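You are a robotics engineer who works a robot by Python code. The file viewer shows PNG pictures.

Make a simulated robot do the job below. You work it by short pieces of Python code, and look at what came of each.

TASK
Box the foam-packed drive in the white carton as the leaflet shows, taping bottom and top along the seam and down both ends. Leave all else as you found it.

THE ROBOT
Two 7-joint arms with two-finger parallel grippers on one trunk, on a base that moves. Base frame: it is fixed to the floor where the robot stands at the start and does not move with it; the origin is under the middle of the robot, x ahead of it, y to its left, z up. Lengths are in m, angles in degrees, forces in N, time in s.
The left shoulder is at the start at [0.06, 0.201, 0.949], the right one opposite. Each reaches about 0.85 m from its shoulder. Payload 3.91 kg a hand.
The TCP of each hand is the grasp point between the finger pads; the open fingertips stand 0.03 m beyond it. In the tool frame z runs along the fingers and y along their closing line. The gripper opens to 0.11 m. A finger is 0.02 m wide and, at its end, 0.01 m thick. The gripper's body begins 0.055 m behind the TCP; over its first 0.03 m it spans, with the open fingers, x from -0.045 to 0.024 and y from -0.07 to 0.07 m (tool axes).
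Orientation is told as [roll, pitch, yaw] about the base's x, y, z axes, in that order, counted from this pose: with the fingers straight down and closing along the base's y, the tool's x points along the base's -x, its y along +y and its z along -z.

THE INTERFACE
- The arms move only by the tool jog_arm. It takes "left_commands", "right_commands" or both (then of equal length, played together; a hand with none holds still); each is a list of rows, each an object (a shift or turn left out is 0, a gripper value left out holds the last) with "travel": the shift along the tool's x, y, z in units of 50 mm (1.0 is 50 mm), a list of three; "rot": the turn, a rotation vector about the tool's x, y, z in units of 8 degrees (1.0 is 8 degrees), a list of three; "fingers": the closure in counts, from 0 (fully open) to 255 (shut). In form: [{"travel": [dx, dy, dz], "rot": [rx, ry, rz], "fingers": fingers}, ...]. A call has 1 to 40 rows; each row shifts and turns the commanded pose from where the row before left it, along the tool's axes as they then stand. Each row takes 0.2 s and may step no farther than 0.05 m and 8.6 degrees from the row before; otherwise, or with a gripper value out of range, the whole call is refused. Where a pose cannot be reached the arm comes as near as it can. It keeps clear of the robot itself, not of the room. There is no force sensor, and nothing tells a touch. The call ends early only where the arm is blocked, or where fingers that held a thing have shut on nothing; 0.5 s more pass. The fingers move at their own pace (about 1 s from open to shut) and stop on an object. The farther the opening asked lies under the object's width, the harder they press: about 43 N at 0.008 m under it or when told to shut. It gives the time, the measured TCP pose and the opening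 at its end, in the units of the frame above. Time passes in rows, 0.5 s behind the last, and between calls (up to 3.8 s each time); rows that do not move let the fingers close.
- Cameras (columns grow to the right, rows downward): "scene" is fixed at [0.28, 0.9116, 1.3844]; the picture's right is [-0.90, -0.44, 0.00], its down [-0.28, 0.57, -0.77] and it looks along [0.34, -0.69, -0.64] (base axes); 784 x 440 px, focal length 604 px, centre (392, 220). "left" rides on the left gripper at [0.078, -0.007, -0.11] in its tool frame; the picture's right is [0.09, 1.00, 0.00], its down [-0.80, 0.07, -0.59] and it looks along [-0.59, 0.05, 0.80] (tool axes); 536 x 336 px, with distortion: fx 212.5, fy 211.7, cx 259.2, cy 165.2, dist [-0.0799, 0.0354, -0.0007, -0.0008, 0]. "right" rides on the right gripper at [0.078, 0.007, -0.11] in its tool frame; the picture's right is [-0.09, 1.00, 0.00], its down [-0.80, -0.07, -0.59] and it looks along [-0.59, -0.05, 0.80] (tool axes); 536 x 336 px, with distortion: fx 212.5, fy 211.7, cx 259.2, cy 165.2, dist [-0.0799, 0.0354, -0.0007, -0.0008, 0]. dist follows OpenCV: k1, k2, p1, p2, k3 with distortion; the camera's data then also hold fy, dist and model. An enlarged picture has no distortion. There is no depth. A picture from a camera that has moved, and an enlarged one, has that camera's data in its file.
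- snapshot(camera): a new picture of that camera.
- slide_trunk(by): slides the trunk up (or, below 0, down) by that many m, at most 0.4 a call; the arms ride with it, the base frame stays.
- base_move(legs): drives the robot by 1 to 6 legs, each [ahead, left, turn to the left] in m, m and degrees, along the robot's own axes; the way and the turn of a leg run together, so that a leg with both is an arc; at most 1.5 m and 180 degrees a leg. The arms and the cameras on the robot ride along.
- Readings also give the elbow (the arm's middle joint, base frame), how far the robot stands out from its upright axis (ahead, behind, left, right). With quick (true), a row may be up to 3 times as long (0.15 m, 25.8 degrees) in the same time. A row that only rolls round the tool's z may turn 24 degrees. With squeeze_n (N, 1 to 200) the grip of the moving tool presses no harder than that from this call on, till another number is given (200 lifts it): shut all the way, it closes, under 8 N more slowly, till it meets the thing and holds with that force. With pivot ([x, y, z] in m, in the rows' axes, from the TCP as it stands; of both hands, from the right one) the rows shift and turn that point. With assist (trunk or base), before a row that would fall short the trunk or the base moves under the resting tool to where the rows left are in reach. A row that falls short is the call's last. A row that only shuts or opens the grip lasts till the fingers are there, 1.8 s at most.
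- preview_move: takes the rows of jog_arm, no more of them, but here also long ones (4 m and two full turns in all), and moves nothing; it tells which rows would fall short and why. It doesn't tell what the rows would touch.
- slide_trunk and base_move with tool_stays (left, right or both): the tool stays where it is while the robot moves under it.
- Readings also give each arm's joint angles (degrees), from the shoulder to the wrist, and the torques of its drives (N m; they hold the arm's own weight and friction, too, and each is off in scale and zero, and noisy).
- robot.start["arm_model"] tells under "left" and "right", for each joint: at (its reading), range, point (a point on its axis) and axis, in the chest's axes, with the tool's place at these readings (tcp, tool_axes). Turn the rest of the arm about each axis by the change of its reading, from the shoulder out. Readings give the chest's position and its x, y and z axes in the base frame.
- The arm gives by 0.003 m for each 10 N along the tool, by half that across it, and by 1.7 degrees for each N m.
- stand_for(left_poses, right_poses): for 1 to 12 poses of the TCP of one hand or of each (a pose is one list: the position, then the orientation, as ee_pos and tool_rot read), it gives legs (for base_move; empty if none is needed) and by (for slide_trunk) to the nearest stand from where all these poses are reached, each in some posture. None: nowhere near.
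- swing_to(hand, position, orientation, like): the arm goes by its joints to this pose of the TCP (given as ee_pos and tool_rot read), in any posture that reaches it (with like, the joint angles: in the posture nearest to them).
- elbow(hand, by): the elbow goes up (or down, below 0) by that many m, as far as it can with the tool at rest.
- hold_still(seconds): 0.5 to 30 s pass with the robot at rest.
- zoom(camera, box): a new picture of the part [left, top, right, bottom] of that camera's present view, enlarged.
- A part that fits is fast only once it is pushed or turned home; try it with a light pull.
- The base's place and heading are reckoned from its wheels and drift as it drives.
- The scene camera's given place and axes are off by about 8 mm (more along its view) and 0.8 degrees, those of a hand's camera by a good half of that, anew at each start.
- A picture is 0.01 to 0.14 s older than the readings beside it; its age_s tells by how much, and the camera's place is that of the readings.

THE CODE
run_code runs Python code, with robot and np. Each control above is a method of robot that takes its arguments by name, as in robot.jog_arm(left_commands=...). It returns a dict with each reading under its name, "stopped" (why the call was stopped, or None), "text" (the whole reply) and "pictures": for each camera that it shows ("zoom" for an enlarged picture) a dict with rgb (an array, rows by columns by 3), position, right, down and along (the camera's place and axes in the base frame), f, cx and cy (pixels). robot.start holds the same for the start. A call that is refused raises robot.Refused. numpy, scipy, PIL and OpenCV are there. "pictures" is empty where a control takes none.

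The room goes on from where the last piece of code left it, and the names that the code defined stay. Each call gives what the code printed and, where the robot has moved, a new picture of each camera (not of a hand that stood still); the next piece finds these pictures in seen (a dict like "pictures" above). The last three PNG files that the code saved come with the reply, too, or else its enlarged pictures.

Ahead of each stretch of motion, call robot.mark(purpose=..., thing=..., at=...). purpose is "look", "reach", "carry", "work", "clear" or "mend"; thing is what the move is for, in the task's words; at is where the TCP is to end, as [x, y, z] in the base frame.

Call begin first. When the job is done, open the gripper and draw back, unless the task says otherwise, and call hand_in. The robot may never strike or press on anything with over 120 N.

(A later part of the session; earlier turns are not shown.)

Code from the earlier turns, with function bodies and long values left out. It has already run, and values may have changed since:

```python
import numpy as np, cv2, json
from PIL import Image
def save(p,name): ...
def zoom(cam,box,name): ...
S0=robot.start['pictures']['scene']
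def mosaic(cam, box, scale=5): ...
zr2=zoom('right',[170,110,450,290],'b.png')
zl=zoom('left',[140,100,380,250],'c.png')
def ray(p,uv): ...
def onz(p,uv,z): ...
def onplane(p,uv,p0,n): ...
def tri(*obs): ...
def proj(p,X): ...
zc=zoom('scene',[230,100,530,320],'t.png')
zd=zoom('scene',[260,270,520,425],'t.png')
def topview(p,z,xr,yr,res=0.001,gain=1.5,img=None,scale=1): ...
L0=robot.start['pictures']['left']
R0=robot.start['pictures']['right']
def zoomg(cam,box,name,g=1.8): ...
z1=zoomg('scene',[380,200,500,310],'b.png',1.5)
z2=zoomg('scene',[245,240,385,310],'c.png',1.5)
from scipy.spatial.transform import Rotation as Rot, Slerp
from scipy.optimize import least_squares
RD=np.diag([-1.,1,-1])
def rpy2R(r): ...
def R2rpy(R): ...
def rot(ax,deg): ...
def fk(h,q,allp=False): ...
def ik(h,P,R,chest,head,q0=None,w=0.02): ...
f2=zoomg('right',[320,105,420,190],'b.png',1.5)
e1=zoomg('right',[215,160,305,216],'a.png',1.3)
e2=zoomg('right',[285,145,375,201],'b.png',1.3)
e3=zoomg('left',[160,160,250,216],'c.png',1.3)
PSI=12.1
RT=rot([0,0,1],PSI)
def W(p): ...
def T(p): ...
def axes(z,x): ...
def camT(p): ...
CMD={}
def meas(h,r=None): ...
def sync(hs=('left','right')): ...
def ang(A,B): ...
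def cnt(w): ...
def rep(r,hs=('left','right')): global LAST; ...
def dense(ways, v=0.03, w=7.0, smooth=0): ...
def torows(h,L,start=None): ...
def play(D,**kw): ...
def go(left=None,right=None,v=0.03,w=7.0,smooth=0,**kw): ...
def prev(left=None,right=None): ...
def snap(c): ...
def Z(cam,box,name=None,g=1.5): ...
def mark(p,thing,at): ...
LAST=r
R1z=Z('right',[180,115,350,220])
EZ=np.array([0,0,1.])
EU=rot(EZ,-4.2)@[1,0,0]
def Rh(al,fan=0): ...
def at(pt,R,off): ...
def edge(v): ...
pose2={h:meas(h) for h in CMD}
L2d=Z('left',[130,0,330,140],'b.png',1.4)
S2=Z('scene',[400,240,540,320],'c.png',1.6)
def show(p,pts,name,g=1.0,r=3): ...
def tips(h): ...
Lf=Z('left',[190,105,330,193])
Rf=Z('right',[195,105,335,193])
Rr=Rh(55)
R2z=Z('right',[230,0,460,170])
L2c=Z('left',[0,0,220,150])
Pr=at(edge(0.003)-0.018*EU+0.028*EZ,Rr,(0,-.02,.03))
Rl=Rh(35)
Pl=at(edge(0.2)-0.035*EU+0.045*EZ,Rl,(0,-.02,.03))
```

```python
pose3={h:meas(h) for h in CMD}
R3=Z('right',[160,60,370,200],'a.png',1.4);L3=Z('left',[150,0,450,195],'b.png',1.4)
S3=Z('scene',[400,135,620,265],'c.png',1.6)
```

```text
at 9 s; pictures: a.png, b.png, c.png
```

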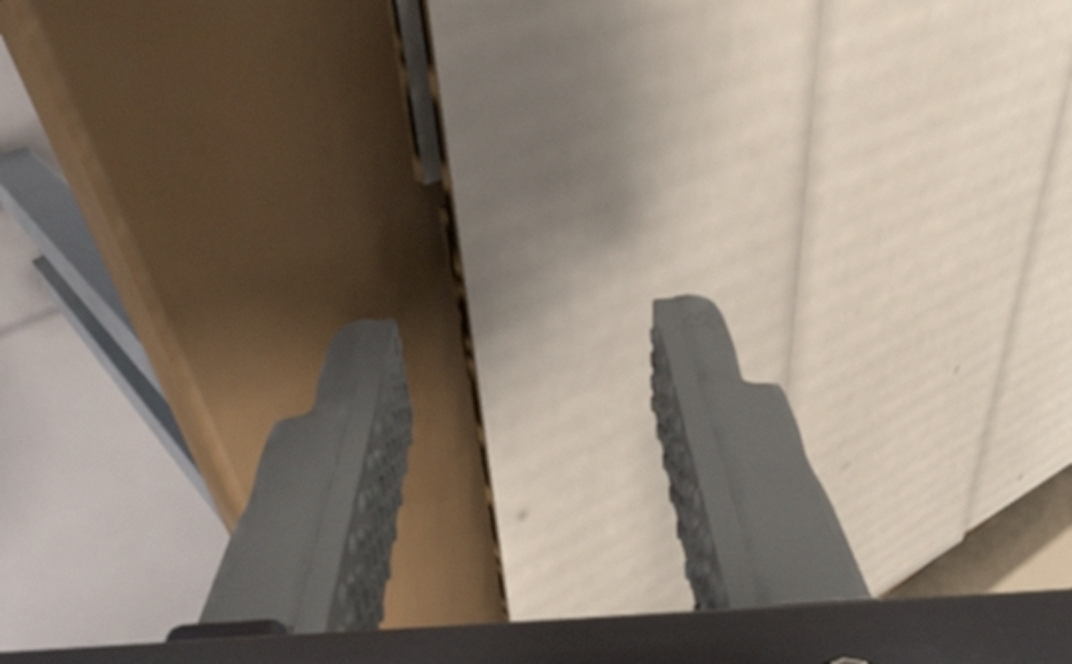

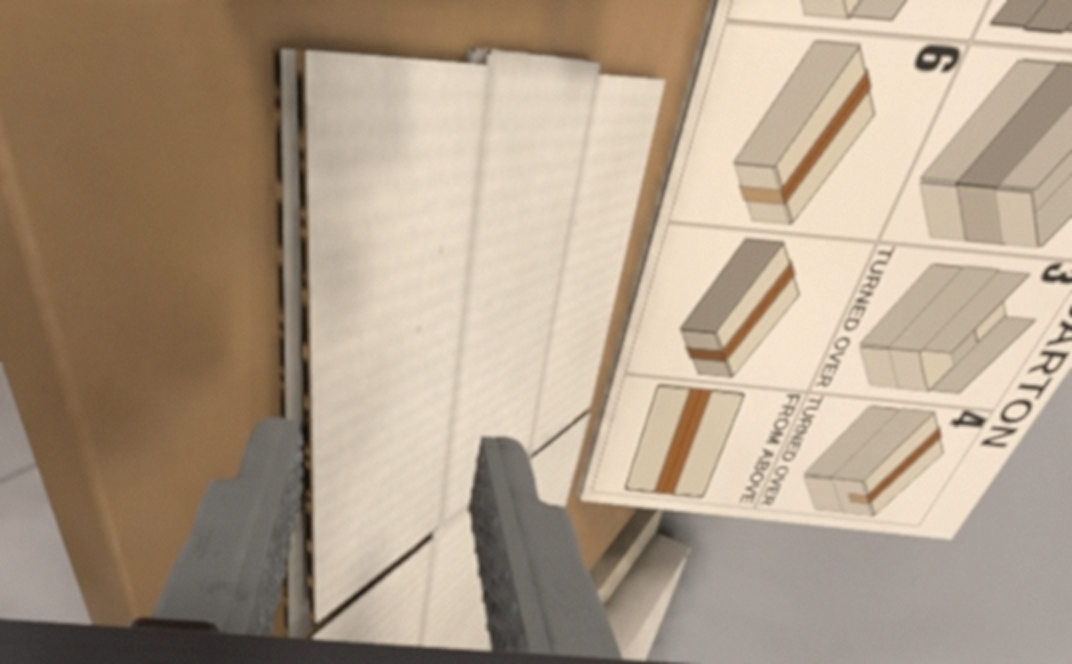

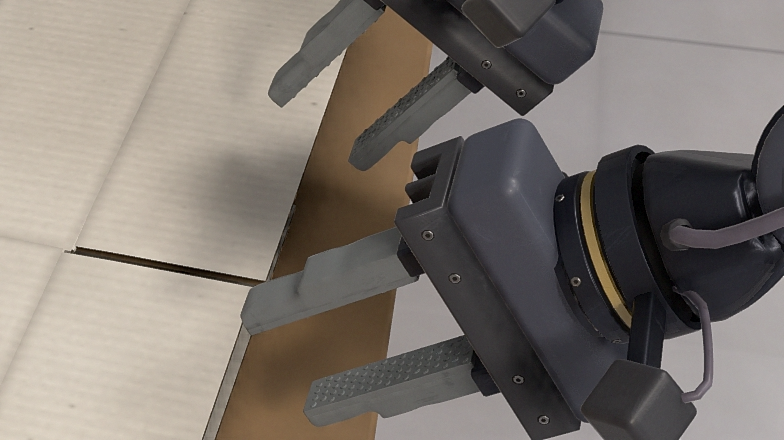

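```python
sz1,sz2,szc,szd=[camT(p) for p in(z1,z2,zc,zd)];te1,te2,te3,tzr2,tzl,tf2,tR0,tL0=[camT(p) for p in(e1,e2,e3,zr2,zl,f2,R0,L0)]
pose0={h:meas(h,robot.start) for h in CMD}
V={'z1':(sz1,'scene',0),'z2':(sz2,'scene',0),'zc':(szc,'scene',0),'zd':(szd,'scene',0),'S2':(S2,'scene',0),'S3':(S3,'scene',0),
 'L2d':(L2d,'left',0),'L2c':(L2c,'left',0),'L3':(L3,'left',0),'Lf':(Lf,'left',0),'e3':(te3,'left',1),'zl':(tzl,'left',0),'L0':(tL0,'left',0),
 'R2z':(R2z,'right',0),'Rf':(Rf,'right',0),'R3':(R3,'right',0),'R1z':(R1z,'right',0),'e1':(te1,'right',1),'e2':(te2,'right',1),'zr2':(tzr2,'right',0),'f2':(tf2,'right',0),'R0':(tR0,'right',0)}
OB={'spotA':dict(z1=(294,220),R2z=(636,211),L2c=(506,288),L3=(419,329)),
'spotB':dict(z1=(245,260),R2z=(702,171),L2c=(602,308),L3=(440,250)),
'spotC':dict(zc=(606,131),R3=(522,514),e1=(680,323)),
'TSfl':dict(z2=(61,141),R2z=(886,378),L2c=(920,575),L3=(664,80),L2d=(390,614)),
'TSfs':dict(R2z=(609,622),L2c=(611,602)),
'TSns':dict(z1=(508,81),R2z=(354,345),L3=(315,623),R1z=(575,248),e2=(758,332)),
'TLns':dict(z1=(523,72),R2z=(332,352),R1z=(555,235),e2=(721,323)),
'TSnl':dict(L2c=(634,104),L3=(306,51),e3=(766,250),L2d=(88,112)),
'BLnl':dict(L2c=(627,80),L3=(282,49),e3=(766,213)),
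'BLnr':dict(Rf=(449,166),R3=(424,183),e2=(263,359),R1z=(305,221)),
'r1':dict(zd=(273,161),L2d=(533,425)),'r2':dict(zd=(457,180),L2d=(439,234)),'r3':dict(zd=(261,208),L2d=(606,413)),'r4':dict(zd=(450,229),L2d=(531,216)),
'TLfr':dict(zc=(348,28),L2c=(161,631)),'leaf':dict(zc=(221,104),L3=(583,499))}
HO=[('Lf',pose2['left'],(.01,-.02,.03),(310,134)),('Lf',pose2['left'],(.01,.02,.03),(724,168)),('Rf',pose2['right'],(.01,-.02,.03),(309,164)),('Rf',pose2['right'],(.01,.02,.03),(727,131)),
('f2',pose0['right'],(.01,.055,.03),(284,113)),('f2',pose0['right'],(-.01,.055,.03),(259,285)),('S2',pose2['left'],(-.01,-.02,.03),(243,149)),
('zl',pose0['left'],(.01,-.055,.03),(102,43)),('zl',pose0['left'],(.01,.055,.03),(420,69)),('zr2',pose0['right'],(.01,-.055,.03),(51,39)),
('S3',pose3['left'],(.01,-.02,.03),(304,406)),('S3',pose3['left'],(-.01,-.02,.03),(312,380)),('S3',pose3['left'],(.01,.02,.03),(250,335)),('S3',pose3['right'],(.01,-.02,.03),(349,160)),('S3',pose3['right'],(.01,.02,.03),(280,107)),
('S3',pose3['left'],2,(428,235)),('S3',pose3['left'],1,(455,278)),('S3',pose3['left'],-1,(518,380)),('S3',pose3['left'],-2,(543,420)),('S3',pose3['right'],-1,(486,64)),('S3',pose3['right'],-2,(521,93)),
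('zr2',pose0['right'],-1,(50,184)),('zr2',pose0['right'],1,(305,170)),('zr2',pose0['right'],2,(417,164)),('zl',pose0['left'],-1,(111,222)),('zl',pose0['left'],1,(417,241))]
CI={'scene':0,'left':1,'right':2}
def corr(p,c,b=None):
    A=np.stack([p['right'],p['down'],p['along']],1);q=dict(p);pos=p['position']+A@c[:3];A=A@Rot.from_rotvec(c[3:]).as_matrix()
    if b is not None: B=Rot.from_rotvec([0,0,b[2]]).as_matrix();pos=B@pos+[b[0],b[1],0];A=B@A
    q.update(position=pos,right=A[:,0],down=A[:,1],along=A[:,2]);return q
names=list(OB);X0=np.array([tri(*[(V[k][0],uv) for k,uv in OB[n].items()])[0] for n in names])
def res(x,verbose=False):
    C=x[:18].reshape(3,6);b=x[18:21];sc=x[21:25];X=x[25:].reshape(-1,3);out=[]
    cams={k:corr(p,C[CI[c]],b if s else None) for k,(p,c,s) in V.items()}
    def e(k,P,uv,sig,nm):
        p=cams[k];d=np.linalg.norm(P-p['position']);r=(proj(p,P)-uv)/p['f']*d
        if verbose: print(nm,k,(r*1000).round(1),end='; ')
        return r/np.hypot(sig,1.2*d/p['f'])
    for n,P in zip(names,X):
        for k,uv in OB[n].items(): out+=list(e(k,P,uv,0.0005,n))
    for k,(P,R),o,uv in HO:
        if isinstance(o,int): o=(sc[0],np.sign(o)*sc[abs(o)],sc[3])
        out+=list(e(k,P+R@np.array(o),uv,0.0005 if k[0]=='S' else 0.0002,'h'))
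    out+=list((C/np.array([[.006]*3+[.01]*3,[.003]*3+[.006]*3,[.003]*3+[.006]*3])).ravel())+list(b/[.003,.003,.005])
    return np.array(out)
s=least_squares(res,np.r_[np.zeros(21),.024,.025,.045,-.065,X0.ravel()]);res(s.x,True)
CAL=s.x[:18].reshape(3,6);print('\n',s.cost,CAL[:,:3]*1000,np.degrees(CAL[:,3:]),s.x[18:25]);PT=dict(zip(names,s.x[25:].reshape(-1,3)))
for n in PT: print(n,PT[n])
```

```text
spotA z1 [-0.2 -0.4]; spotA R2z [-0.1 -0.5]; spotA L2c [0.1 0.6]; spotA L3 [-0.7  0.2]; spotB z1 [-0.6 -0. ]; spotB R2z [ 0.1 -0.3]; spotB L2c [-0.6  0. ]; spotB L3 [-0.1 -0.1]; spotC zc [0.  0.1]; spotC R3 [-0.1 -0. ]; spotC e1 [-0.   0.1]; TSfl z2 [-0.3 -0.3]; TSfl R2z [ 0.1 -0.6]; TSfl L2c [-0.6 -0.3]; TSfl L3 [0.1 0.4]; TSfl L2d [ 0.5 -0.3]; TSfs R2z [0.7 0.9]; TSfs L2c [-0.  -1.3]; TSns z1 [-0.2 -0.8]; TSns R2z [-1.1 -0.5]; TSns L3 [ 0.  -0.7]; TSns R1z [-0.4  0.3]; TSns e2 [0.5 0. ]; TLns z1 [-0.4 -0.3]; TLns R2z [-0.3 -0.3]; TLns R1z [-0.7  0.6]; TLns e2 [ 0.5 -0.6]; TSnl L2c [0.2 0.5]; TSnl L3 [-0.8 -0.6]; TSnl e3 [-0.5  0.1]; TSnl L2d [-0.3  0.2]; BLnl L2c [0.  0.4]; BLnl L3 [-0.8 -0.6]; BLnl e3 [-0.7  0.4]; BLnr Rf [-0.1 -0.1]; BLnr R3 [-0.1 -0.3]; BLnr e2 [0.2 0. ]; BLnr R1z [-0.7  0.2]; r1 zd [0.1 0.3]; r1 L2d [-0.2  0.2]; r2 zd [0.  0.1]; r2 L2d [-0.   0.1]; r3 zd [0.1 0.3]; r3 L2d [-0.1  0.2]; r4 zd [-0.2 -0.4]; r4 L2d [ 0.1 -0.2]; TLfr zc [-0.1  0.2]; TLfr L2c [-0.1  0.1]; leaf zc [ 0.1 -0.2]; leaf L3 [-0.1 -0.1]; h Lf [2.  0.2]; h Lf [ 0.6 -0.1]; h Rf [ 0.8 -0.7]; h Rf [-0.8 -0.9]; h f2 [-0.2  0.4]; h f2 [-0.2  1.3]; h S2 [ 0.1 -0.2]; h zl [-1.5  0. ]; h zl [-1.6 -0.5]; h zr2 [0.4 0.8]; h S3 [-0.   1.4]; h S3 [ 0.7 -0.9]; h S3 [1.2 0.5]; h S3 [-0.6 -0.1]; h S3 [1.8 1. ]; h S3 [-0.1  0.8]; h S3 [-0.1  0.6]; h S3 [-0.1 -0.5]; h S3 [-0.  -0.6]; h S3 [-0.4  0.1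]; h S3 [-0.7 -0.3]; h zr2 [0.3 0.2]; h zr2 [ 0.2 -0. ]; h zr2 [ 0.3 -0.2]; h zl [-0.9  0.1]; h zl [-0.7 -0.1]; 
 143.44967172031147 [[ 9.2322  1.8572  4.3443]
 [ 1.6431  0.7584 -3.3765]
 [-0.641   1.2983 -3.6198]] [[ 0.6178 -0.7759  0.8254]
 [-0.2961 -0.0933  0.1709]
 [-0.4704 -0.7863  0.1133]] [-0.0015  0.0018  0.001   0.0246  0.0247  0.0452 -0.0636]
spotA [0.5928 0.1946 0.7887]
spotB [0.6058 0.2185 0.7876]
spotC [ 0.5205 -0.0529  0.7914]
TSfl [0.816  0.256  0.7863]
TSfs [0.8031 0.082  0.7922]
TSns [0.529  0.1014 0.7915]
TLns [0.5243 0.0956 0.7917]
TSnl [0.5402 0.2757 0.7858]
BLnl [0.536  0.2759 0.7822]
BLnr [0.5194 0.0217 0.7812]
r1 [0.6373 0.372  0.8192]
r2 [0.5587 0.3642 0.8194]
r3 [0.6345 0.3976 0.8195]
r4 [0.5562 0.3896 0.8194]
TLfr [ 0.7897 -0.1754  0.7936]
leaf [ 0.8667 -0.0289  0.7869]
at 9 s; pictures: none, as the robot has not moved
```

```python
GRP={'L2d':0,'L2c':0,'L3':1,'e3':2,'R2z':3,'R3':4,'R1z':5,'e1':6,'e2':6}
def res2(x,verbose=False):
    C=x[:18].reshape(3,6);b=x[18:21];sc=x[21:25];tp=x[25:28];G=x[28:70].reshape(7,6);X=x[70:].reshape(-1,3);out=[]
    cams={k:corr(p,C[CI[c]]+(G[GRP[k]] if k in GRP else 0),b if s_ else None) for k,(p,c,s_) in V.items()}
    def e(k,P,uv,sig,nm):
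        p=cams[k];d=np.linalg.norm(P-p['position']);r=(proj(p,P)-uv)/p['f']*d
        if verbose and nm=='h': print(nm,k,(r*1000).round(1),end='; ')
        return r/np.hypot(sig,1.2*d/p['f'])
    for n,P in zip(names,X):
        for k,uv in OB[n].items(): out+=list(e(k,P,uv,0.0003,n))
    for k,(P,R),o,uv in HO:
        if isinstance(o,int): o=(sc[0],np.sign(o)*sc[abs(o)],sc[3])
        else: o=np.array(o)+np.sign(o)*tp
        out+=list(e(k,P+R@np.array(o),uv,0.0006 if k[0]=='S' else 0.0003,'h'))
    out+=list((C/np.array([[.006]*3+[.01]*3,[.003]*3+[.006]*3,[.003]*3+[.006]*3])).ravel())+list(b/[.003,.003,.005])+list(tp/.0007)+list((G/np.array([.0005]*3+[.002]*3)).ravel())
    return np.array(out)
s2=least_squares(res2,np.r_[s.x[:25],np.zeros(45),s.x[25:]]);res2(s2.x,True)
CAL=s2.x[:18].reshape(3,6);print('\n',s2.cost,CAL[:,:3]*1000,np.degrees(CAL[:,3:]),s2.x[18:28]);PT=dict(zip(names,s2.x[70:].reshape(-1,3)))
for n in PT: print(n,PT[n])
def Z(cam,box,name=None,g=1.5): return corr(camT(zoomg(cam,[int(b) for b in box],name,g)),CAL[CI[cam]])
def snap(c): return corr(camT(robot.snapshot(camera=c)['pictures'][c]),CAL[CI[c]])
SC=corr(camT(S0),CAL[0])
prev(left=[((0.55,0.2,0.815),Rh(25)),((0.56,0.2,0.95),Rh(50)),((0.58,0.2,1.06),Rh(90)),((0.63,0.2,1.06),RD),((0.6,0.25,1.06),rot(EZ,60)@RD)])
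```

```text
h Lf [1.2 0.2]; h Lf [1.2 0.1]; h Rf [ 0.1 -0.5]; h Rf [-0.2 -0.6]; h f2 [-0.1  0.8]; h f2 [0.  0.3]; h S2 [0.5 0.1]; h zl [-2.   0.1]; h zl [-1.5 -0.3]; h zr2 [0.  0.9]; h S3 [-0.5  1.7]; h S3 [0.  0.3]; h S3 [ 0.1 -0.5]; h S3 [-0.4  0.4]; h S3 [0.8 0.3]; h S3 [0.  0.3]; h S3 [0.  0.3]; h S3 [ 0.  -0.4]; h S3 [ 0.1 -0.4]; h S3 [0.2 0.1]; h S3 [ 0.  -0.1]; h zr2 [0.3 0.1]; h zr2 [ 0.1 -0. ]; h zr2 [ 0.1 -0.1]; h zl [-0.6  0.1]; h zl [-0.4 -0.2]; 
 62.23985264630607 [[ 8.3027  0.654   2.6421]
 [ 0.8873  1.7629 -4.3401]
 [-0.8497  2.1616 -4.7632]] [[ 0.4986 -0.7087  0.5737]
 [-0.0825  0.1926  0.1838]
 [-0.2785 -0.632  -0.0484]] [-0.0009 -0.0002  0.0033  0.024   0.025   0.0457 -0.0642 -0.0007  0.0009  0.0006]
spotA [0.5919 0.196  0.7891]
spotB [0.6047 0.22   0.788 ]
spotC [ 0.5201 -0.0516  0.7925]
TSfl [0.8145 0.2585 0.7865]
TSfs [0.8025 0.0844 0.792 ]
TSns [0.5285 0.1024 0.7918]
TLns [0.5236 0.0965 0.7923]
TSnl [0.5393 0.2763 0.7862]
BLnl [0.535  0.2766 0.7826]
BLnr [0.5185 0.0227 0.7827]
r1 [0.6367 0.3728 0.819 ]
r2 [0.5581 0.3647 0.8193]
r3 [0.6339 0.3985 0.8193]
r4 [0.5555 0.39   0.8193]
TLfr [ 0.7896 -0.1717  0.7932]
leaf [ 0.8655 -0.025   0.7876]
left hand would fall short: row 4, 5 (row 4: joint 1 at its end (1 is at the shoulder); short by 0.008 m and 12.0 degrees; another posture of the arm reaches the last pose; with assist the robot looks for a place from which the rows are in reach)
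at 9 s; pictures: scene
```

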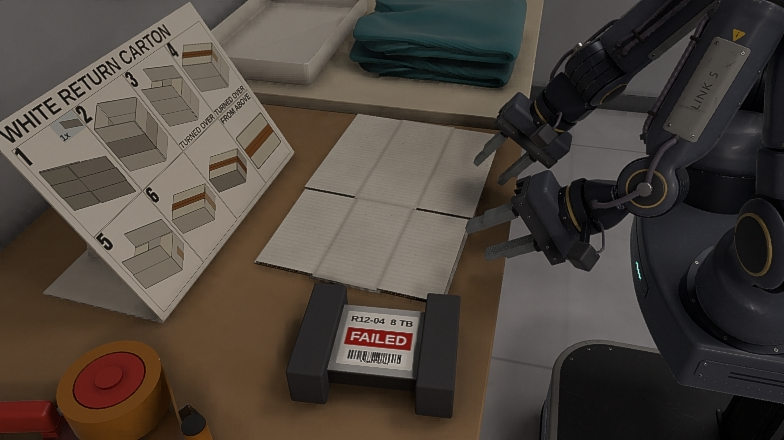

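```python
ZT=0.780
def chest(): return T(LAST['chest position']),LAST['robot x, y, heading'][2]-PSI
def fkT(h,q):
    c,hd=chest();Rc=rot(EZ,hd);p,r,pts=fk(h,q,True);return Rc@p+c,Rc@r,[Rc@x+c for x in pts]
q0=np.array(LAST['left_joint angles'])
for seed in([-30,40,-20,145,10,-55,-90],[-10,35,0,145,0,-55,-90],[10,35,25,145,-10,-55,-90]):
    q1,e,el=ik('left',Pl,Rl,*chest(),seed);print(q1,e,el)
    for t in np.linspace(0,1,7):
        p,r,pts=fkT('left',q0+(q1-q0)*t);print('   ',p,r[:,2].round(2),pts[3].round(2))
```

```text
[ -38.   21.  -29.  150.   15.  -42. -106.] 0.0 [0.2431 0.2797 1.2712]
    [0.4785 0.2021 0.8571] [ 0.82 -0.05 -0.57] [0.22 0.11 1.25]
    [0.4928 0.2033 0.9662] [ 0.96 -0.08 -0.28] [0.12 0.16 1.28]
    [0.4883 0.2181 1.0216] [ 0.99 -0.09 -0.11] [0.08 0.24 1.28]
    [0.491  0.2284 1.0158] [ 0.99 -0.11 -0.12] [0.09 0.32 1.27]
    [0.4971 0.2192 0.9666] [ 0.95 -0.14 -0.26] [0.14 0.35 1.27]
    [0.493  0.2021 0.9031] [ 0.88 -0.15 -0.44] [0.21 0.34 1.27]
    [0.483  0.2008 0.8575] [ 0.82 -0.07 -0.57] [0.24 0.28 1.27]
[ -21.   19.  -10.  150.   21.  -44. -116.] 0.0 [0.2495 0.3144 1.263 ]
    [0.4785 0.2021 0.8571] [ 0.82 -0.05 -0.57] [0.22 0.11 1.25]
    [0.4937 0.2026 0.9576] [ 0.95 -0.08 -0.3 ] [0.13 0.16 1.28]
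    [0.4908 0.216  1.0135] [ 0.99 -0.08 -0.13] [0.09 0.23 1.28]
    [0.4921 0.2283 1.0161] [ 0.99 -0.08 -0.12] [0.09 0.3  1.28]
    [0.4977 0.2245 0.9763] [ 0.97 -0.1  -0.23] [0.14 0.35 1.27]
    [0.4955 0.2081 0.9152] [ 0.9  -0.12 -0.41] [0.2  0.36 1.26]
    [0.4826 0.1986 0.8574] [ 0.82 -0.07 -0.57] [0.25 0.31 1.26]
[  -1.   19.   11.  150.   27.  -47. -124.] 0.0 [0.2563 0.3479 1.2508]
    [0.4785 0.2021 0.8571] [ 0.82 -0.05 -0.57] [0.22 0.11 1.25]
    [0.4945 0.2027 0.948 ] [ 0.95 -0.07 -0.32] [0.14 0.16 1.28]
    [0.494  0.2157 1.0019] [ 0.99 -0.06 -0.16] [0.1  0.23 1.28]
    [0.4946 0.2301 1.0102] [ 0.99 -0.05 -0.13] [0.1  0.3  1.28]
    [0.499  0.232  0.9783] [ 0.97 -0.05 -0.22] [0.14 0.35 1.27]
    [0.4976 0.2192 0.9209] [ 0.92 -0.07 -0.39] [0.19 0.37 1.26]
    [0.4828 0.2044 0.8562] [ 0.82 -0.06 -0.57] [0.26 0.35 1.25]
at 9 s; pictures: none, as the robot has not moved
```

```python
def swing(h,P,R,like):
    r=robot.swing_to(hand=h,position=[float(x) for x in W(P)],orientation=[float(x) for x in R2rpy(RT@R)],like=[float(x) for x in like])
    CMD[h]=(np.array(P,float),R);rep(r,[h])
mark('reach','white carton',Pl+[0.008,0,-0.003])
swing('left',Pl+[0.008,0,-0.003],Rl,[-15,20,-4,149,22,-45,-118])
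prev(left=[((0.55,0.2,0.815),Rh(25)),((0.56,0.2,0.95),Rh(50)),((0.58,0.2,1.06),Rh(90)),((0.63,0.2,1.06),RD),((0.6,0.25,1.06),rot(EZ,60)@RD)])
prev(right=[((0.52,0.0,0.85),Rh(55)),((0.48,-0.05,1.0),Rh(75)),((0.58,0.0,1.12),Rh(90)),((0.58,0.0,1.06),Rh(90)),((0.63,-0.06,1.06),RD),((0.6,-0.01,1.06),rot(EZ,60)@RD)])
```

```text
t 12.8 stopped: None chest [0.0912 0.0397 0.9488]
  left [0.4892 0.2041 0.8526] err mm [-0.   0.6 -1. ] deg [-0.3  0.   0. ] w 0.0402 
     q [-15.7, 19.5, -5.5, 149.1, 22.0, -44.5, -117.2] tq [-2.73, -5.99, 0.75, -2.17, -0.3, -0.89, 0.14] elb [0.26 0.32 1.26]
every row is in reach
every row is in reach
at 13 s; pictures: scene, left
```

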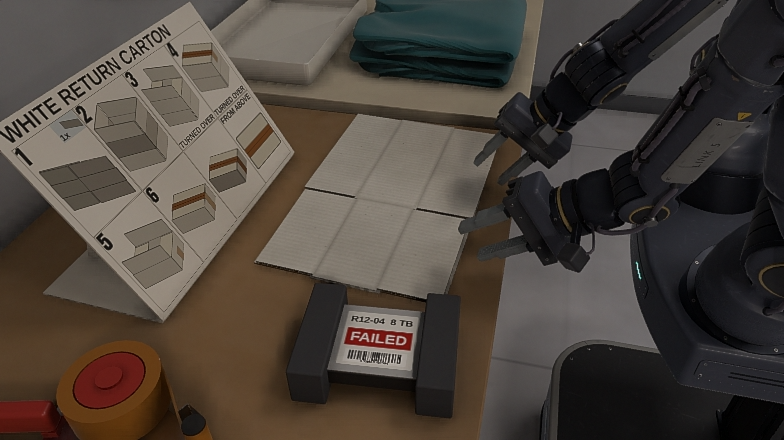

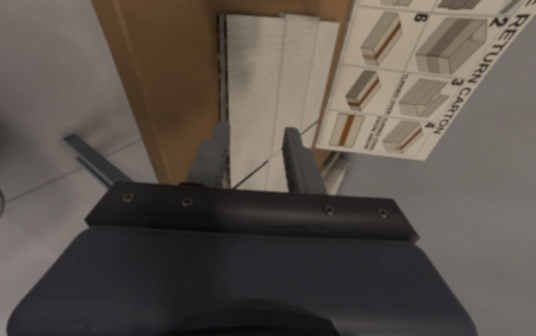

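```python
EU=rot(EZ,-3.75)@[1,0,0];EV=rot(EZ,-3.75)@[0,1,0]
def edge(v): return np.array([0.5185+0.0655*(v-0.0227),v,ZT])
LO=(0,-.02,.03)
for al in(50,45,40):
    prev(right=[(at(edge(0.004)-0.006*EU+0.006*EZ,Rh(52),LO),Rh(52)),(at(edge(0.004)+0.004*EU+0.006*EZ,Rh(52),LO),Rh(52)),(at(edge(0.004)+0.01*EU+0.04*EZ,Rh(al),LO),Rh(al))])
Rr=Rh(53)
P1=at(edge(0.004)-0.006*EU+0.006*EZ,Rr,LO);P2=at(edge(0.004)+0.004*EU+0.0057*EZ,Rr,LO)
mark('reach','white carton',P2)
go(right=[(P1,Rr,None,3),(P2,Rr,None,3)])
a=Z('right',[205,85,315,155],'a.png',1.6);b=Z('scene',[450,165,540,215],'b.png',1.8)
```

```text
every row is in reach
every row is in reach
every row is in reach
t 14.4 stopped: None chest [0.0913 0.0398 0.9488]
  right [0.5191 0.0018 0.8218] err mm [-0.1 -2.1  0.1] deg [0.  0.  0.1] w 0.0401 
     q [-78.8, 52.5, -53.8, 125.1, -15.9, 1.6, 147.7] tq [-2.95, -9.52, -2.23, -4.2, 0.01, -0.43, 0.02] elb [0.2  0.02 1.23]
at 14 s; pictures: scene, right, a.png, b.png
```

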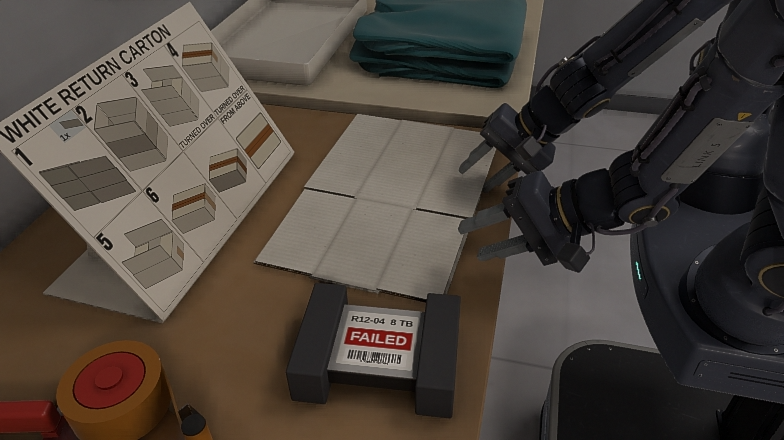

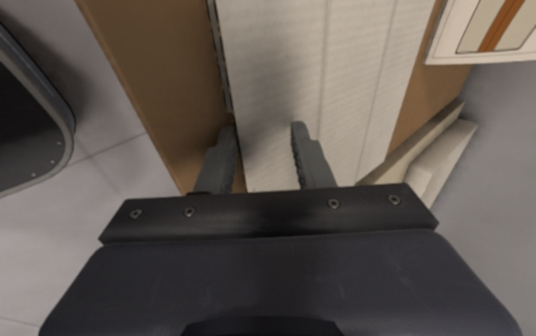

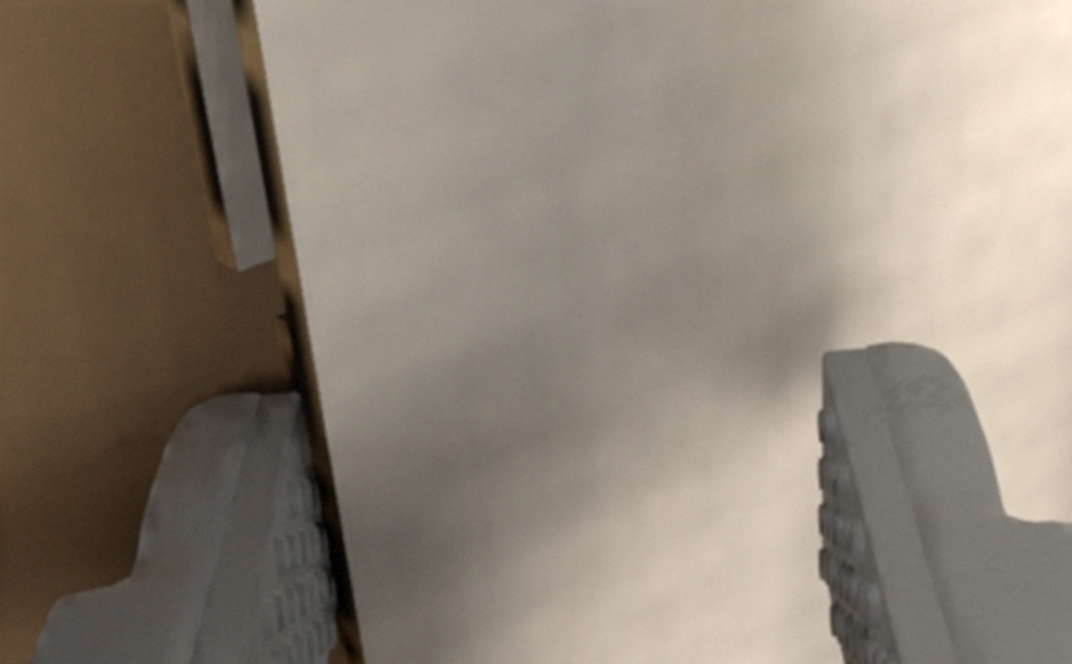

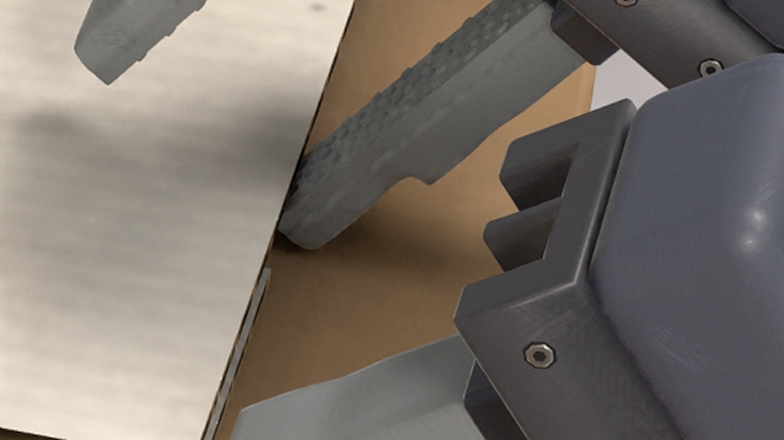

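```python
print(onz(b,(317,8),0.7925),PT['spotC'])
print(tri((a,(239,269)),(b,(270,269))),PT['BLnr'])
print('tip',tri((a,(299,392)),(b,(279,230))),tips('right')[2])
def plane(p,uv1,uv2):
    o,d1=ray(p,uv1);_,d2=ray(p,uv2);n=np.cross(d1,d2);return o,n/np.linalg.norm(n)
o,n=plane(b,(355,0),(200,438))
print('top edge',onplane(a,(318,392),o,n),onplane(a,(350,600),o,n))
```

```text
[ 0.5212 -0.0508  0.7925] [ 0.5201 -0.0516  0.7925]
(array([0.5201, 0.0227, 0.7821]), [0.0004, 0.0004]) [0.5185 0.0227 0.7827]
tip (array([0.5205, 0.0127, 0.7848]), [0.0012, 0.0012]) [0.5218 0.0117 0.7858]
top edge [0.5187 0.0167 0.7945] [ 0.5176 -0.0025  0.7936]
at 14 s; pictures: none, as the robot has not moved
```

```python
wp=[(at(edge(0.004)+du*EU+dz*EZ,Rh(al),LO),Rh(al),None,2) for du,dz,al in[(0.0062,0.014,47),(0.009,0.026,41),(0.014,0.04,37)]]
prev(right=wp)
mark('work','white carton',wp[-1][0])
go(right=wp)
a=Z('right',[160,0,400,190],'a.png',1.6);b=Z('scene',[240,100,560,310],'b.png',1.6);c=Z('left',[150,0,450,195],'c.png',1.4)
```

```text
every row is in reach
t 16.4 stopped: None chest [0.0904 0.0402 0.9501]
  right [0.5193 0.0028 0.8555] err mm [-0.  -1.1  1.5] deg [ 0.1 -0.2 -0.2] w 0.0401 
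     q [-92.8, 63.7, -64.5, 131.2, 5.4, -10.8, 137.9] tq [-2.04, -9.22, -3.72, -2.6, 0.25, -0.68, 0.1] elb [0.13 0.07 1.19]
at 16 s; pictures: scene, right, a.png, b.png, c.png
```

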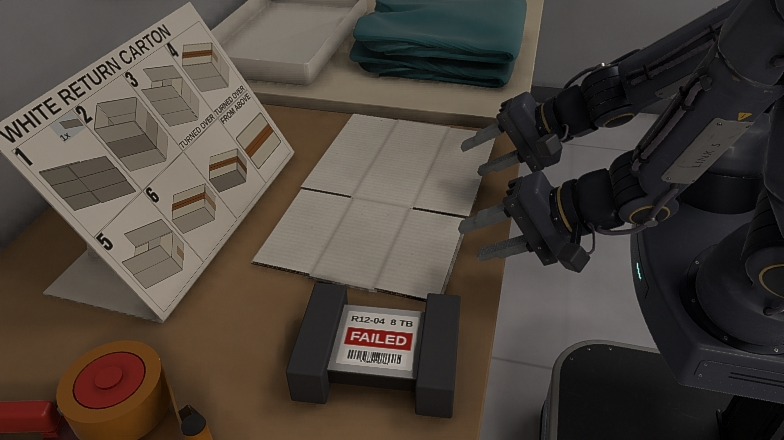

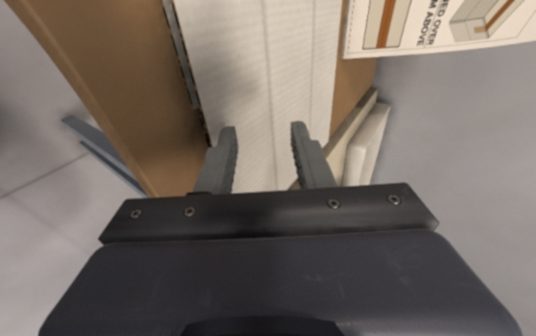

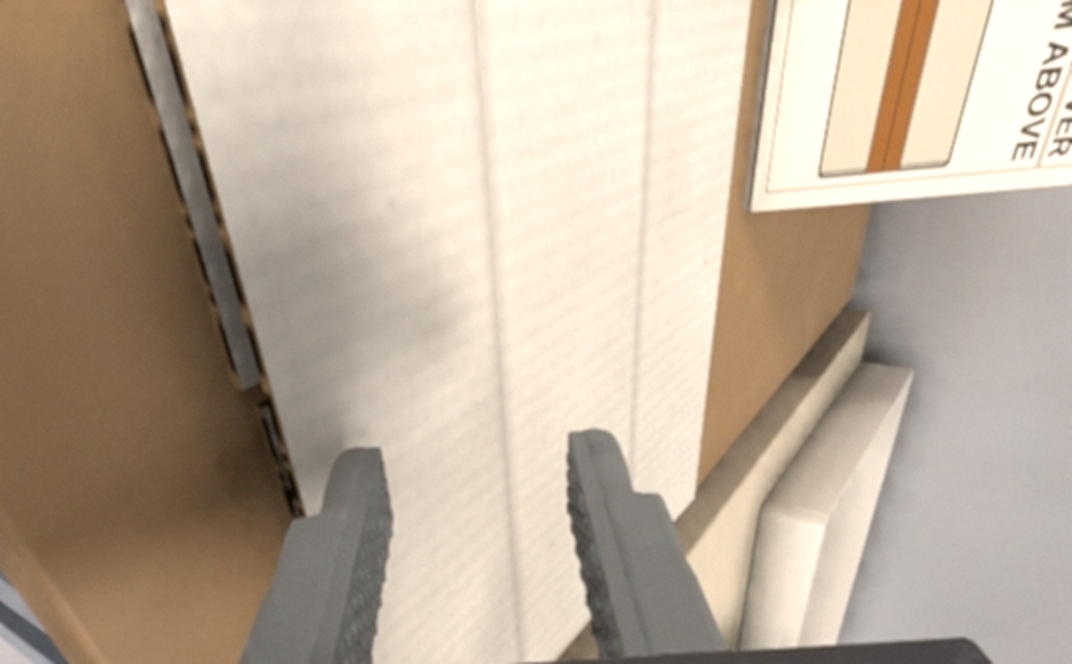

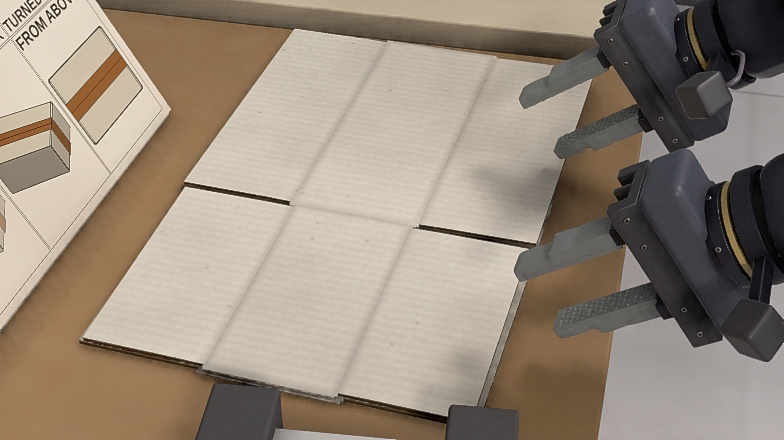

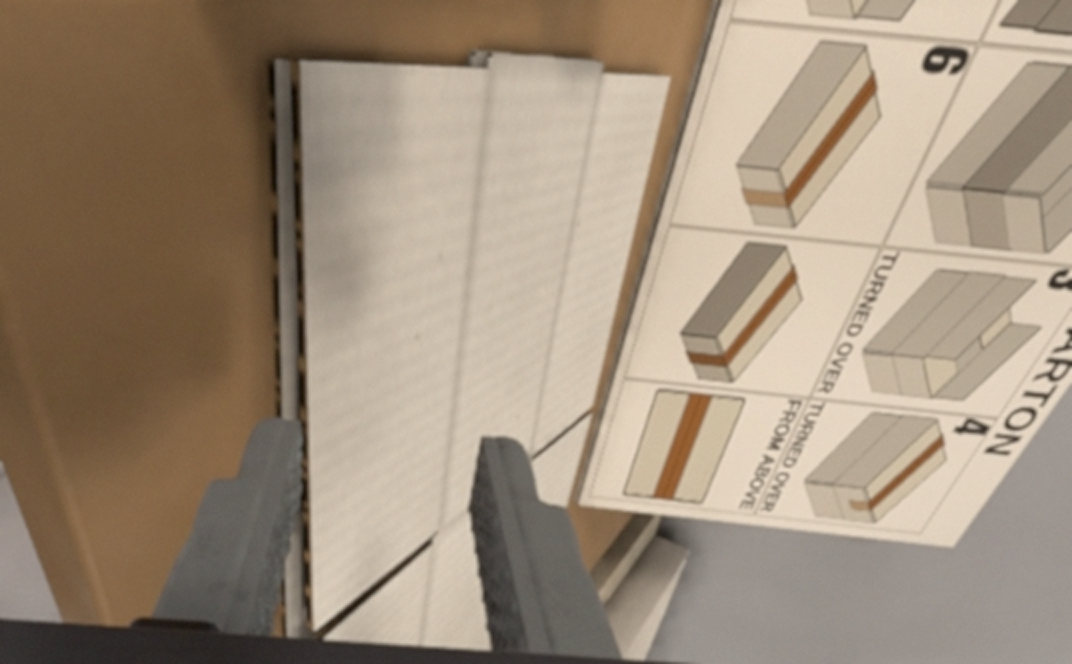

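```python
print(onz(b,(418,323),0.789),PT['spotA']);print(onz(b,(82,339),0.7865),PT['TSfl']);print(onz(b,(294,29),0.7932),PT['TLfr'])
print(onz(a,(243,391),0.7827),PT['BLnr']);print(onz(c,(276,60),0.7826),PT['BLnl']);print(onz(b,(535,244),0.7923),PT['TLns'])
print(onz(b,(591,80),0.793),onz(b,(566,160),0.7925),onz(a,(305,510),0.7925),onz(a,(166,0),0.7925))
czc=corr(szc,CAL[0])
for n,(uv,z) in dict(A=((348,28),.7932),B=((437,40),.793),C=((540,55),.793),D=((634,71),.793),E=((242,175),.792),F=((343,195),.792),G=((466,217),.792),H=((576,235),.792),I=((143,322),.7865),J=((258,350),.7865),K=((388,379),.7865)).items():
    X=onz(czc,uv,z)-PT['BLnl'];print(n,round(X@EU,4),round(X@EV,4))
```

```text
[0.5966 0.1954 0.789 ] [0.5919 0.196  0.7891]
[0.8191 0.2617 0.7865] [0.8145 0.2585 0.7865]
[ 0.7989 -0.1723  0.7932] [ 0.7896 -0.1717  0.7932]
[0.5257 0.021  0.7827] [0.5185 0.0227 0.7827]
[0.5405 0.2752 0.7826] [0.535  0.2766 0.7826]
[0.5306 0.0947 0.7923] [0.5236 0.0965 0.7923]
[ 0.5173 -0.1431  0.793 ] [ 0.5226 -0.0175  0.7925] [ 0.5251 -0.0105  0.7925] [0.5315 0.093  0.7925]
A 0.2835 -0.4328
B 0.1927 -0.4354
C 0.0909 -0.436
D 0.0009 -0.4325
E 0.2828 -0.1789
F 0.1926 -0.1773
G 0.0892 -0.1784
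H 0.0015 -0.1813
I 0.2805 0.0007
J 0.189 0.0028
K 0.0923 0.0027
at 16 s; pictures: none, as the robot has not moved
```

```python
EU=rot(EZ,-3.2)@[1,0,0];EV=rot(EZ,-3.2)@[0,1,0]
def edge(v): return np.array([0.5259+0.056*(v-0.021),v,ZT])
vh=-0.09;Rr=Rh(50)
P0=at(edge(vh+0.02)-0.010*EU+0.024*EZ,Rh(46),LO)
P1=at(edge(vh)-0.006*EU+0.006*EZ,Rr,LO);P2=at(edge(vh)+0.0035*EU+0.0057*EZ,Rr,LO)
Rl=Rh(90);Ph=edge(0.17)+0.141*EU+(0.009+0.03)*EZ
lw=[(Ph-0.03*EU+0.05*EZ,Rh(80),0.08),(Ph+0.025*EZ,Rl),(Ph+0.008*EZ,Rl)];rw=[(P0,Rh(46)),(P1,Rr,None,3),(P2,Rr,None,3)]
prev(left=lw,right=rw)
mark('mend','white carton',P2)
go(left=lw,right=rw)
a=Z('right',[205,85,315,155],'a.png',1.6);b=Z('scene',[450,125,540,175],'b.png',1.8)
```

```text
every row is in reach
t 21.2 stopped: None chest [0.0921 0.0389 0.9483]
  left [0.6758 0.1622 0.8278] err mm [0.8 0.1 0.8] deg [ 0.1  0.3 -0.3] w 0.0798 
     q [-33.3, 59.1, -43.6, 68.4, 17.9, 65.0, -95.4] tq [-5.53, -14.4, -2.0, -5.64, -0.04, 0.12, 0.07] elb [0.39 0.15 1.17]
  right [ 0.5188 -0.0911  0.8232] err mm [-0.4 -1.1  1.7] deg [-0.3 -0.4 -0.1] w 0.0401 
     q [-69.7, 45.8, -59.8, 135.3, -9.9, -13.4, 126.6] tq [-2.93, -7.3, -1.53, -2.58, 0.12, -0.43, 0.02] elb [ 0.23 -0.03  1.25]
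at 21 s; pictures: scene, right, left, a.png, b.png
```

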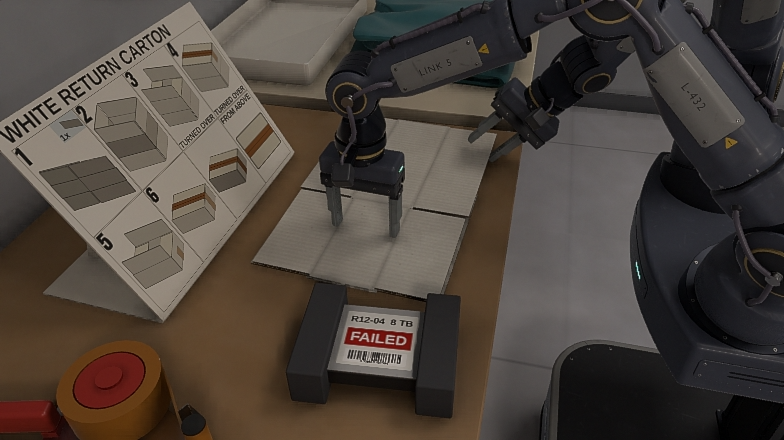

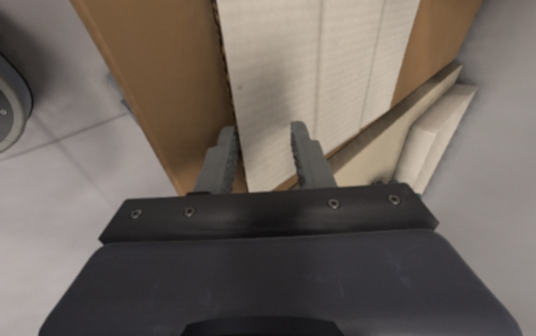

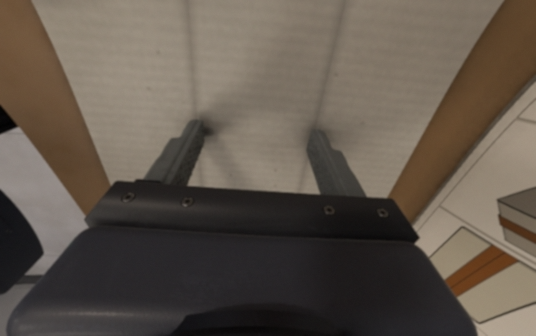

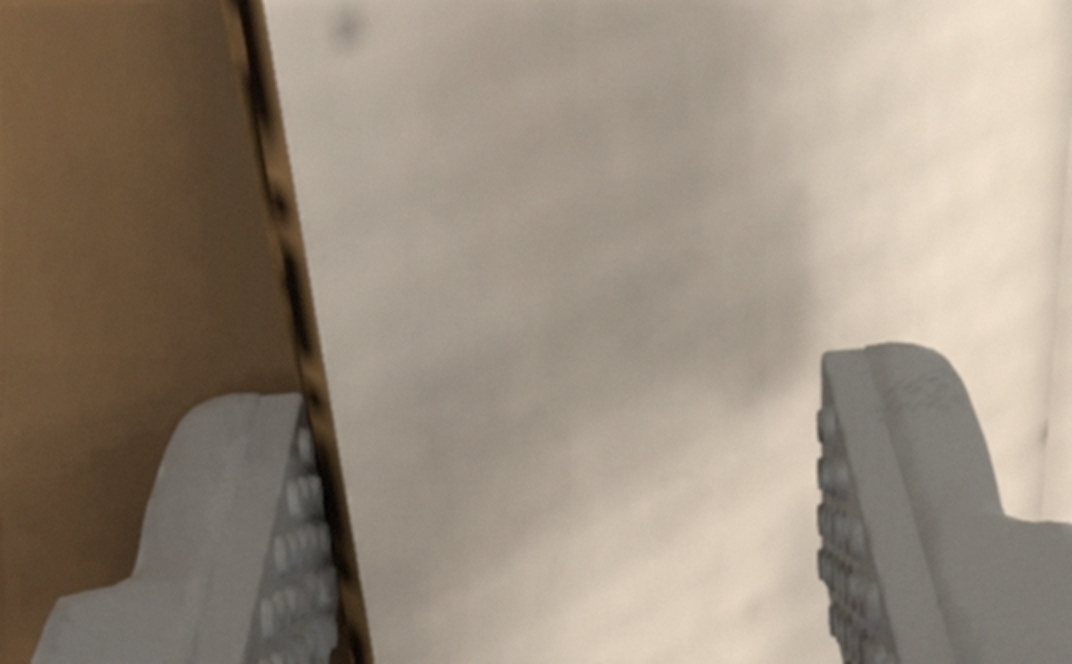

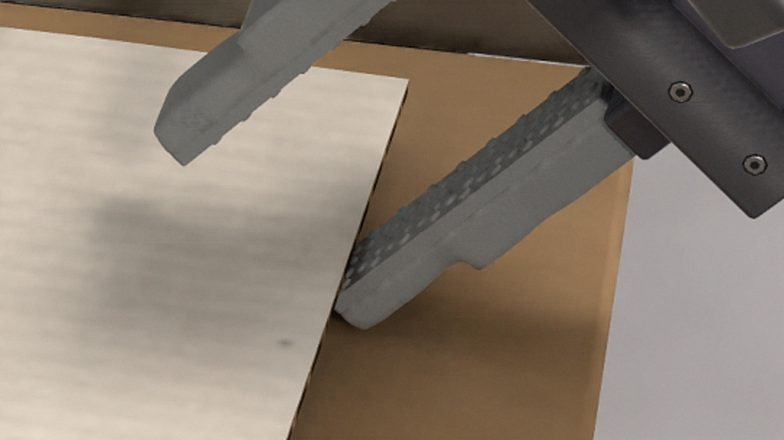

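```python
Pp=Ph.copy();Pp[2]=0.8122
hg=edge(vh)+0.090*EU+0.005*EZ
def arc(phi,r): return hg-r*np.cos(np.radians(phi))*EU+r*np.sin(np.radians(phi))*EZ
rw=[(P2+0.0007*EU,Rr,None,3)]+[(at(arc(p,r),Rh(al),LO),Rh(al),None,2) for p,r,al in[(5,.0845,48),(10,.0825,45),(17,.078,42),(24,.068,40)]]
lw=[(Pp,Rl)]*len(rw)
prev(left=lw,right=rw)
mark('work','white carton',rw[-1][0])
go(left=lw,right=rw)
a=Z('right',[160,0,400,190],'a.png',1.6);b=Z('scene',[380,90,560,220],'b.png',1.6)
```

```text
every row is in reach
t 23.8 stopped: None chest [0.0906 0.0397 0.949 ]
  left [0.6781 0.1618 0.8211] err mm [ 3.  -0.4  8.9] deg [-0.1 -0.3  0.5] w 0.0792 
     q [-32.5, 59.8, -43.1, 68.1, 18.3, 64.0, -95.0] tq [-3.47, -6.32, 0.28, 1.62, -0.38, 1.78, -0.22] elb [0.4  0.15 1.16]
  right [ 0.5345 -0.0939  0.8477] err mm [-2.9 -2.9  0.4] deg [-0.4  0.3 -0.3] w 0.0407 
     q [-74.2, 50.3, -65.6, 136.6, -7.2, -22.0, 127.5] tq [-4.67, -8.62, -2.91, -6.88, 0.57, -2.09, 0.18] elb [ 0.22 -0.    1.24]
at 24 s; pictures: scene, right, left, a.png, b.png
```

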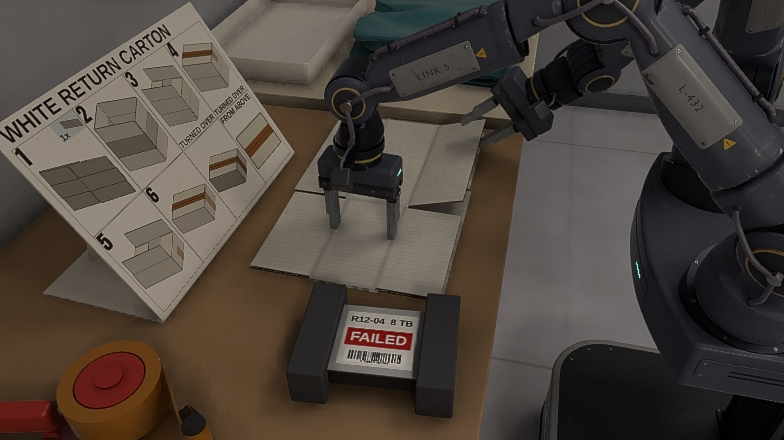

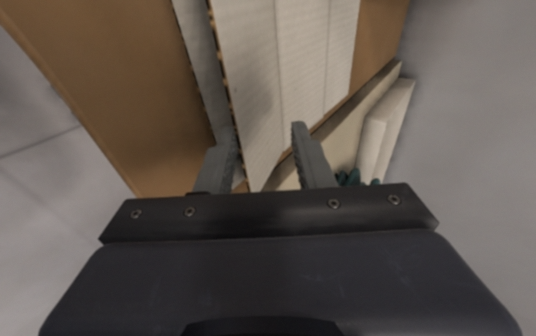

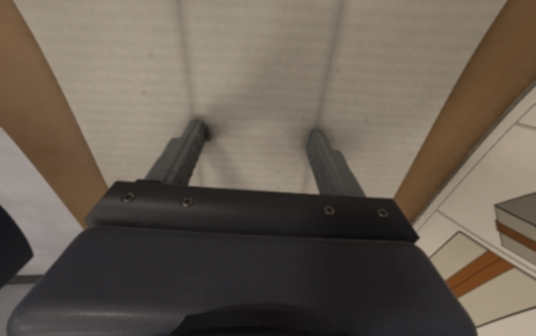

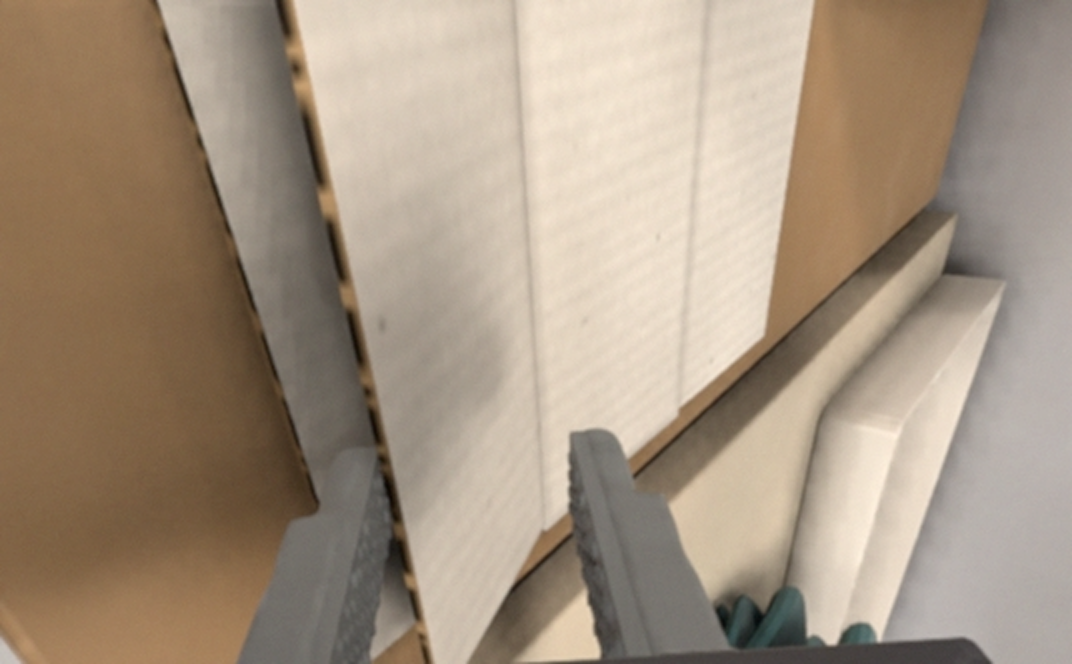

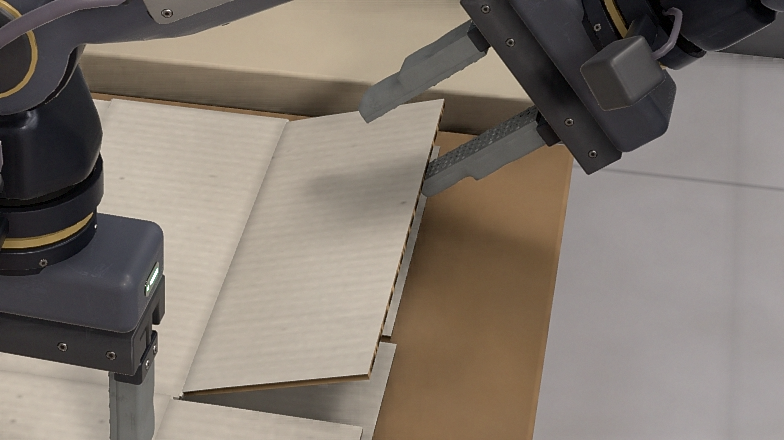

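```python
a2=Z('right',[205,105,295,161],'a.png',1.6);b2=Z('scene',[455,120,515,160],'b.png',1.8)
print(tri((a,(382,325)),(b,(403,203))))
print(tri((a,(543,530)),(b,(289,121))))
print(onz(b,(183,391),0.7925))
print(np.array(tips('right')))
```

```text
(array([ 0.547 , -0.0573,  0.8174]), [0.0006, 0.0006])
(array([ 0.6253, -0.166 ,  0.7931]), [0.0007, 0.0007])
[0.6274 0.0891 0.7925]
[[ 0.5436 -0.1047  0.8128]
 [ 0.5371 -0.1044  0.8052]
 [ 0.5448 -0.0848  0.8127]
 [ 0.5383 -0.0844  0.8051]
 [ 0.5698 -0.1061  0.8439]
 [ 0.5763 -0.1065  0.8515]
 [ 0.5711 -0.0862  0.8437]
 [ 0.5775 -0.0865  0.8514]]
at 24 s; pictures: a.png, b.png
```

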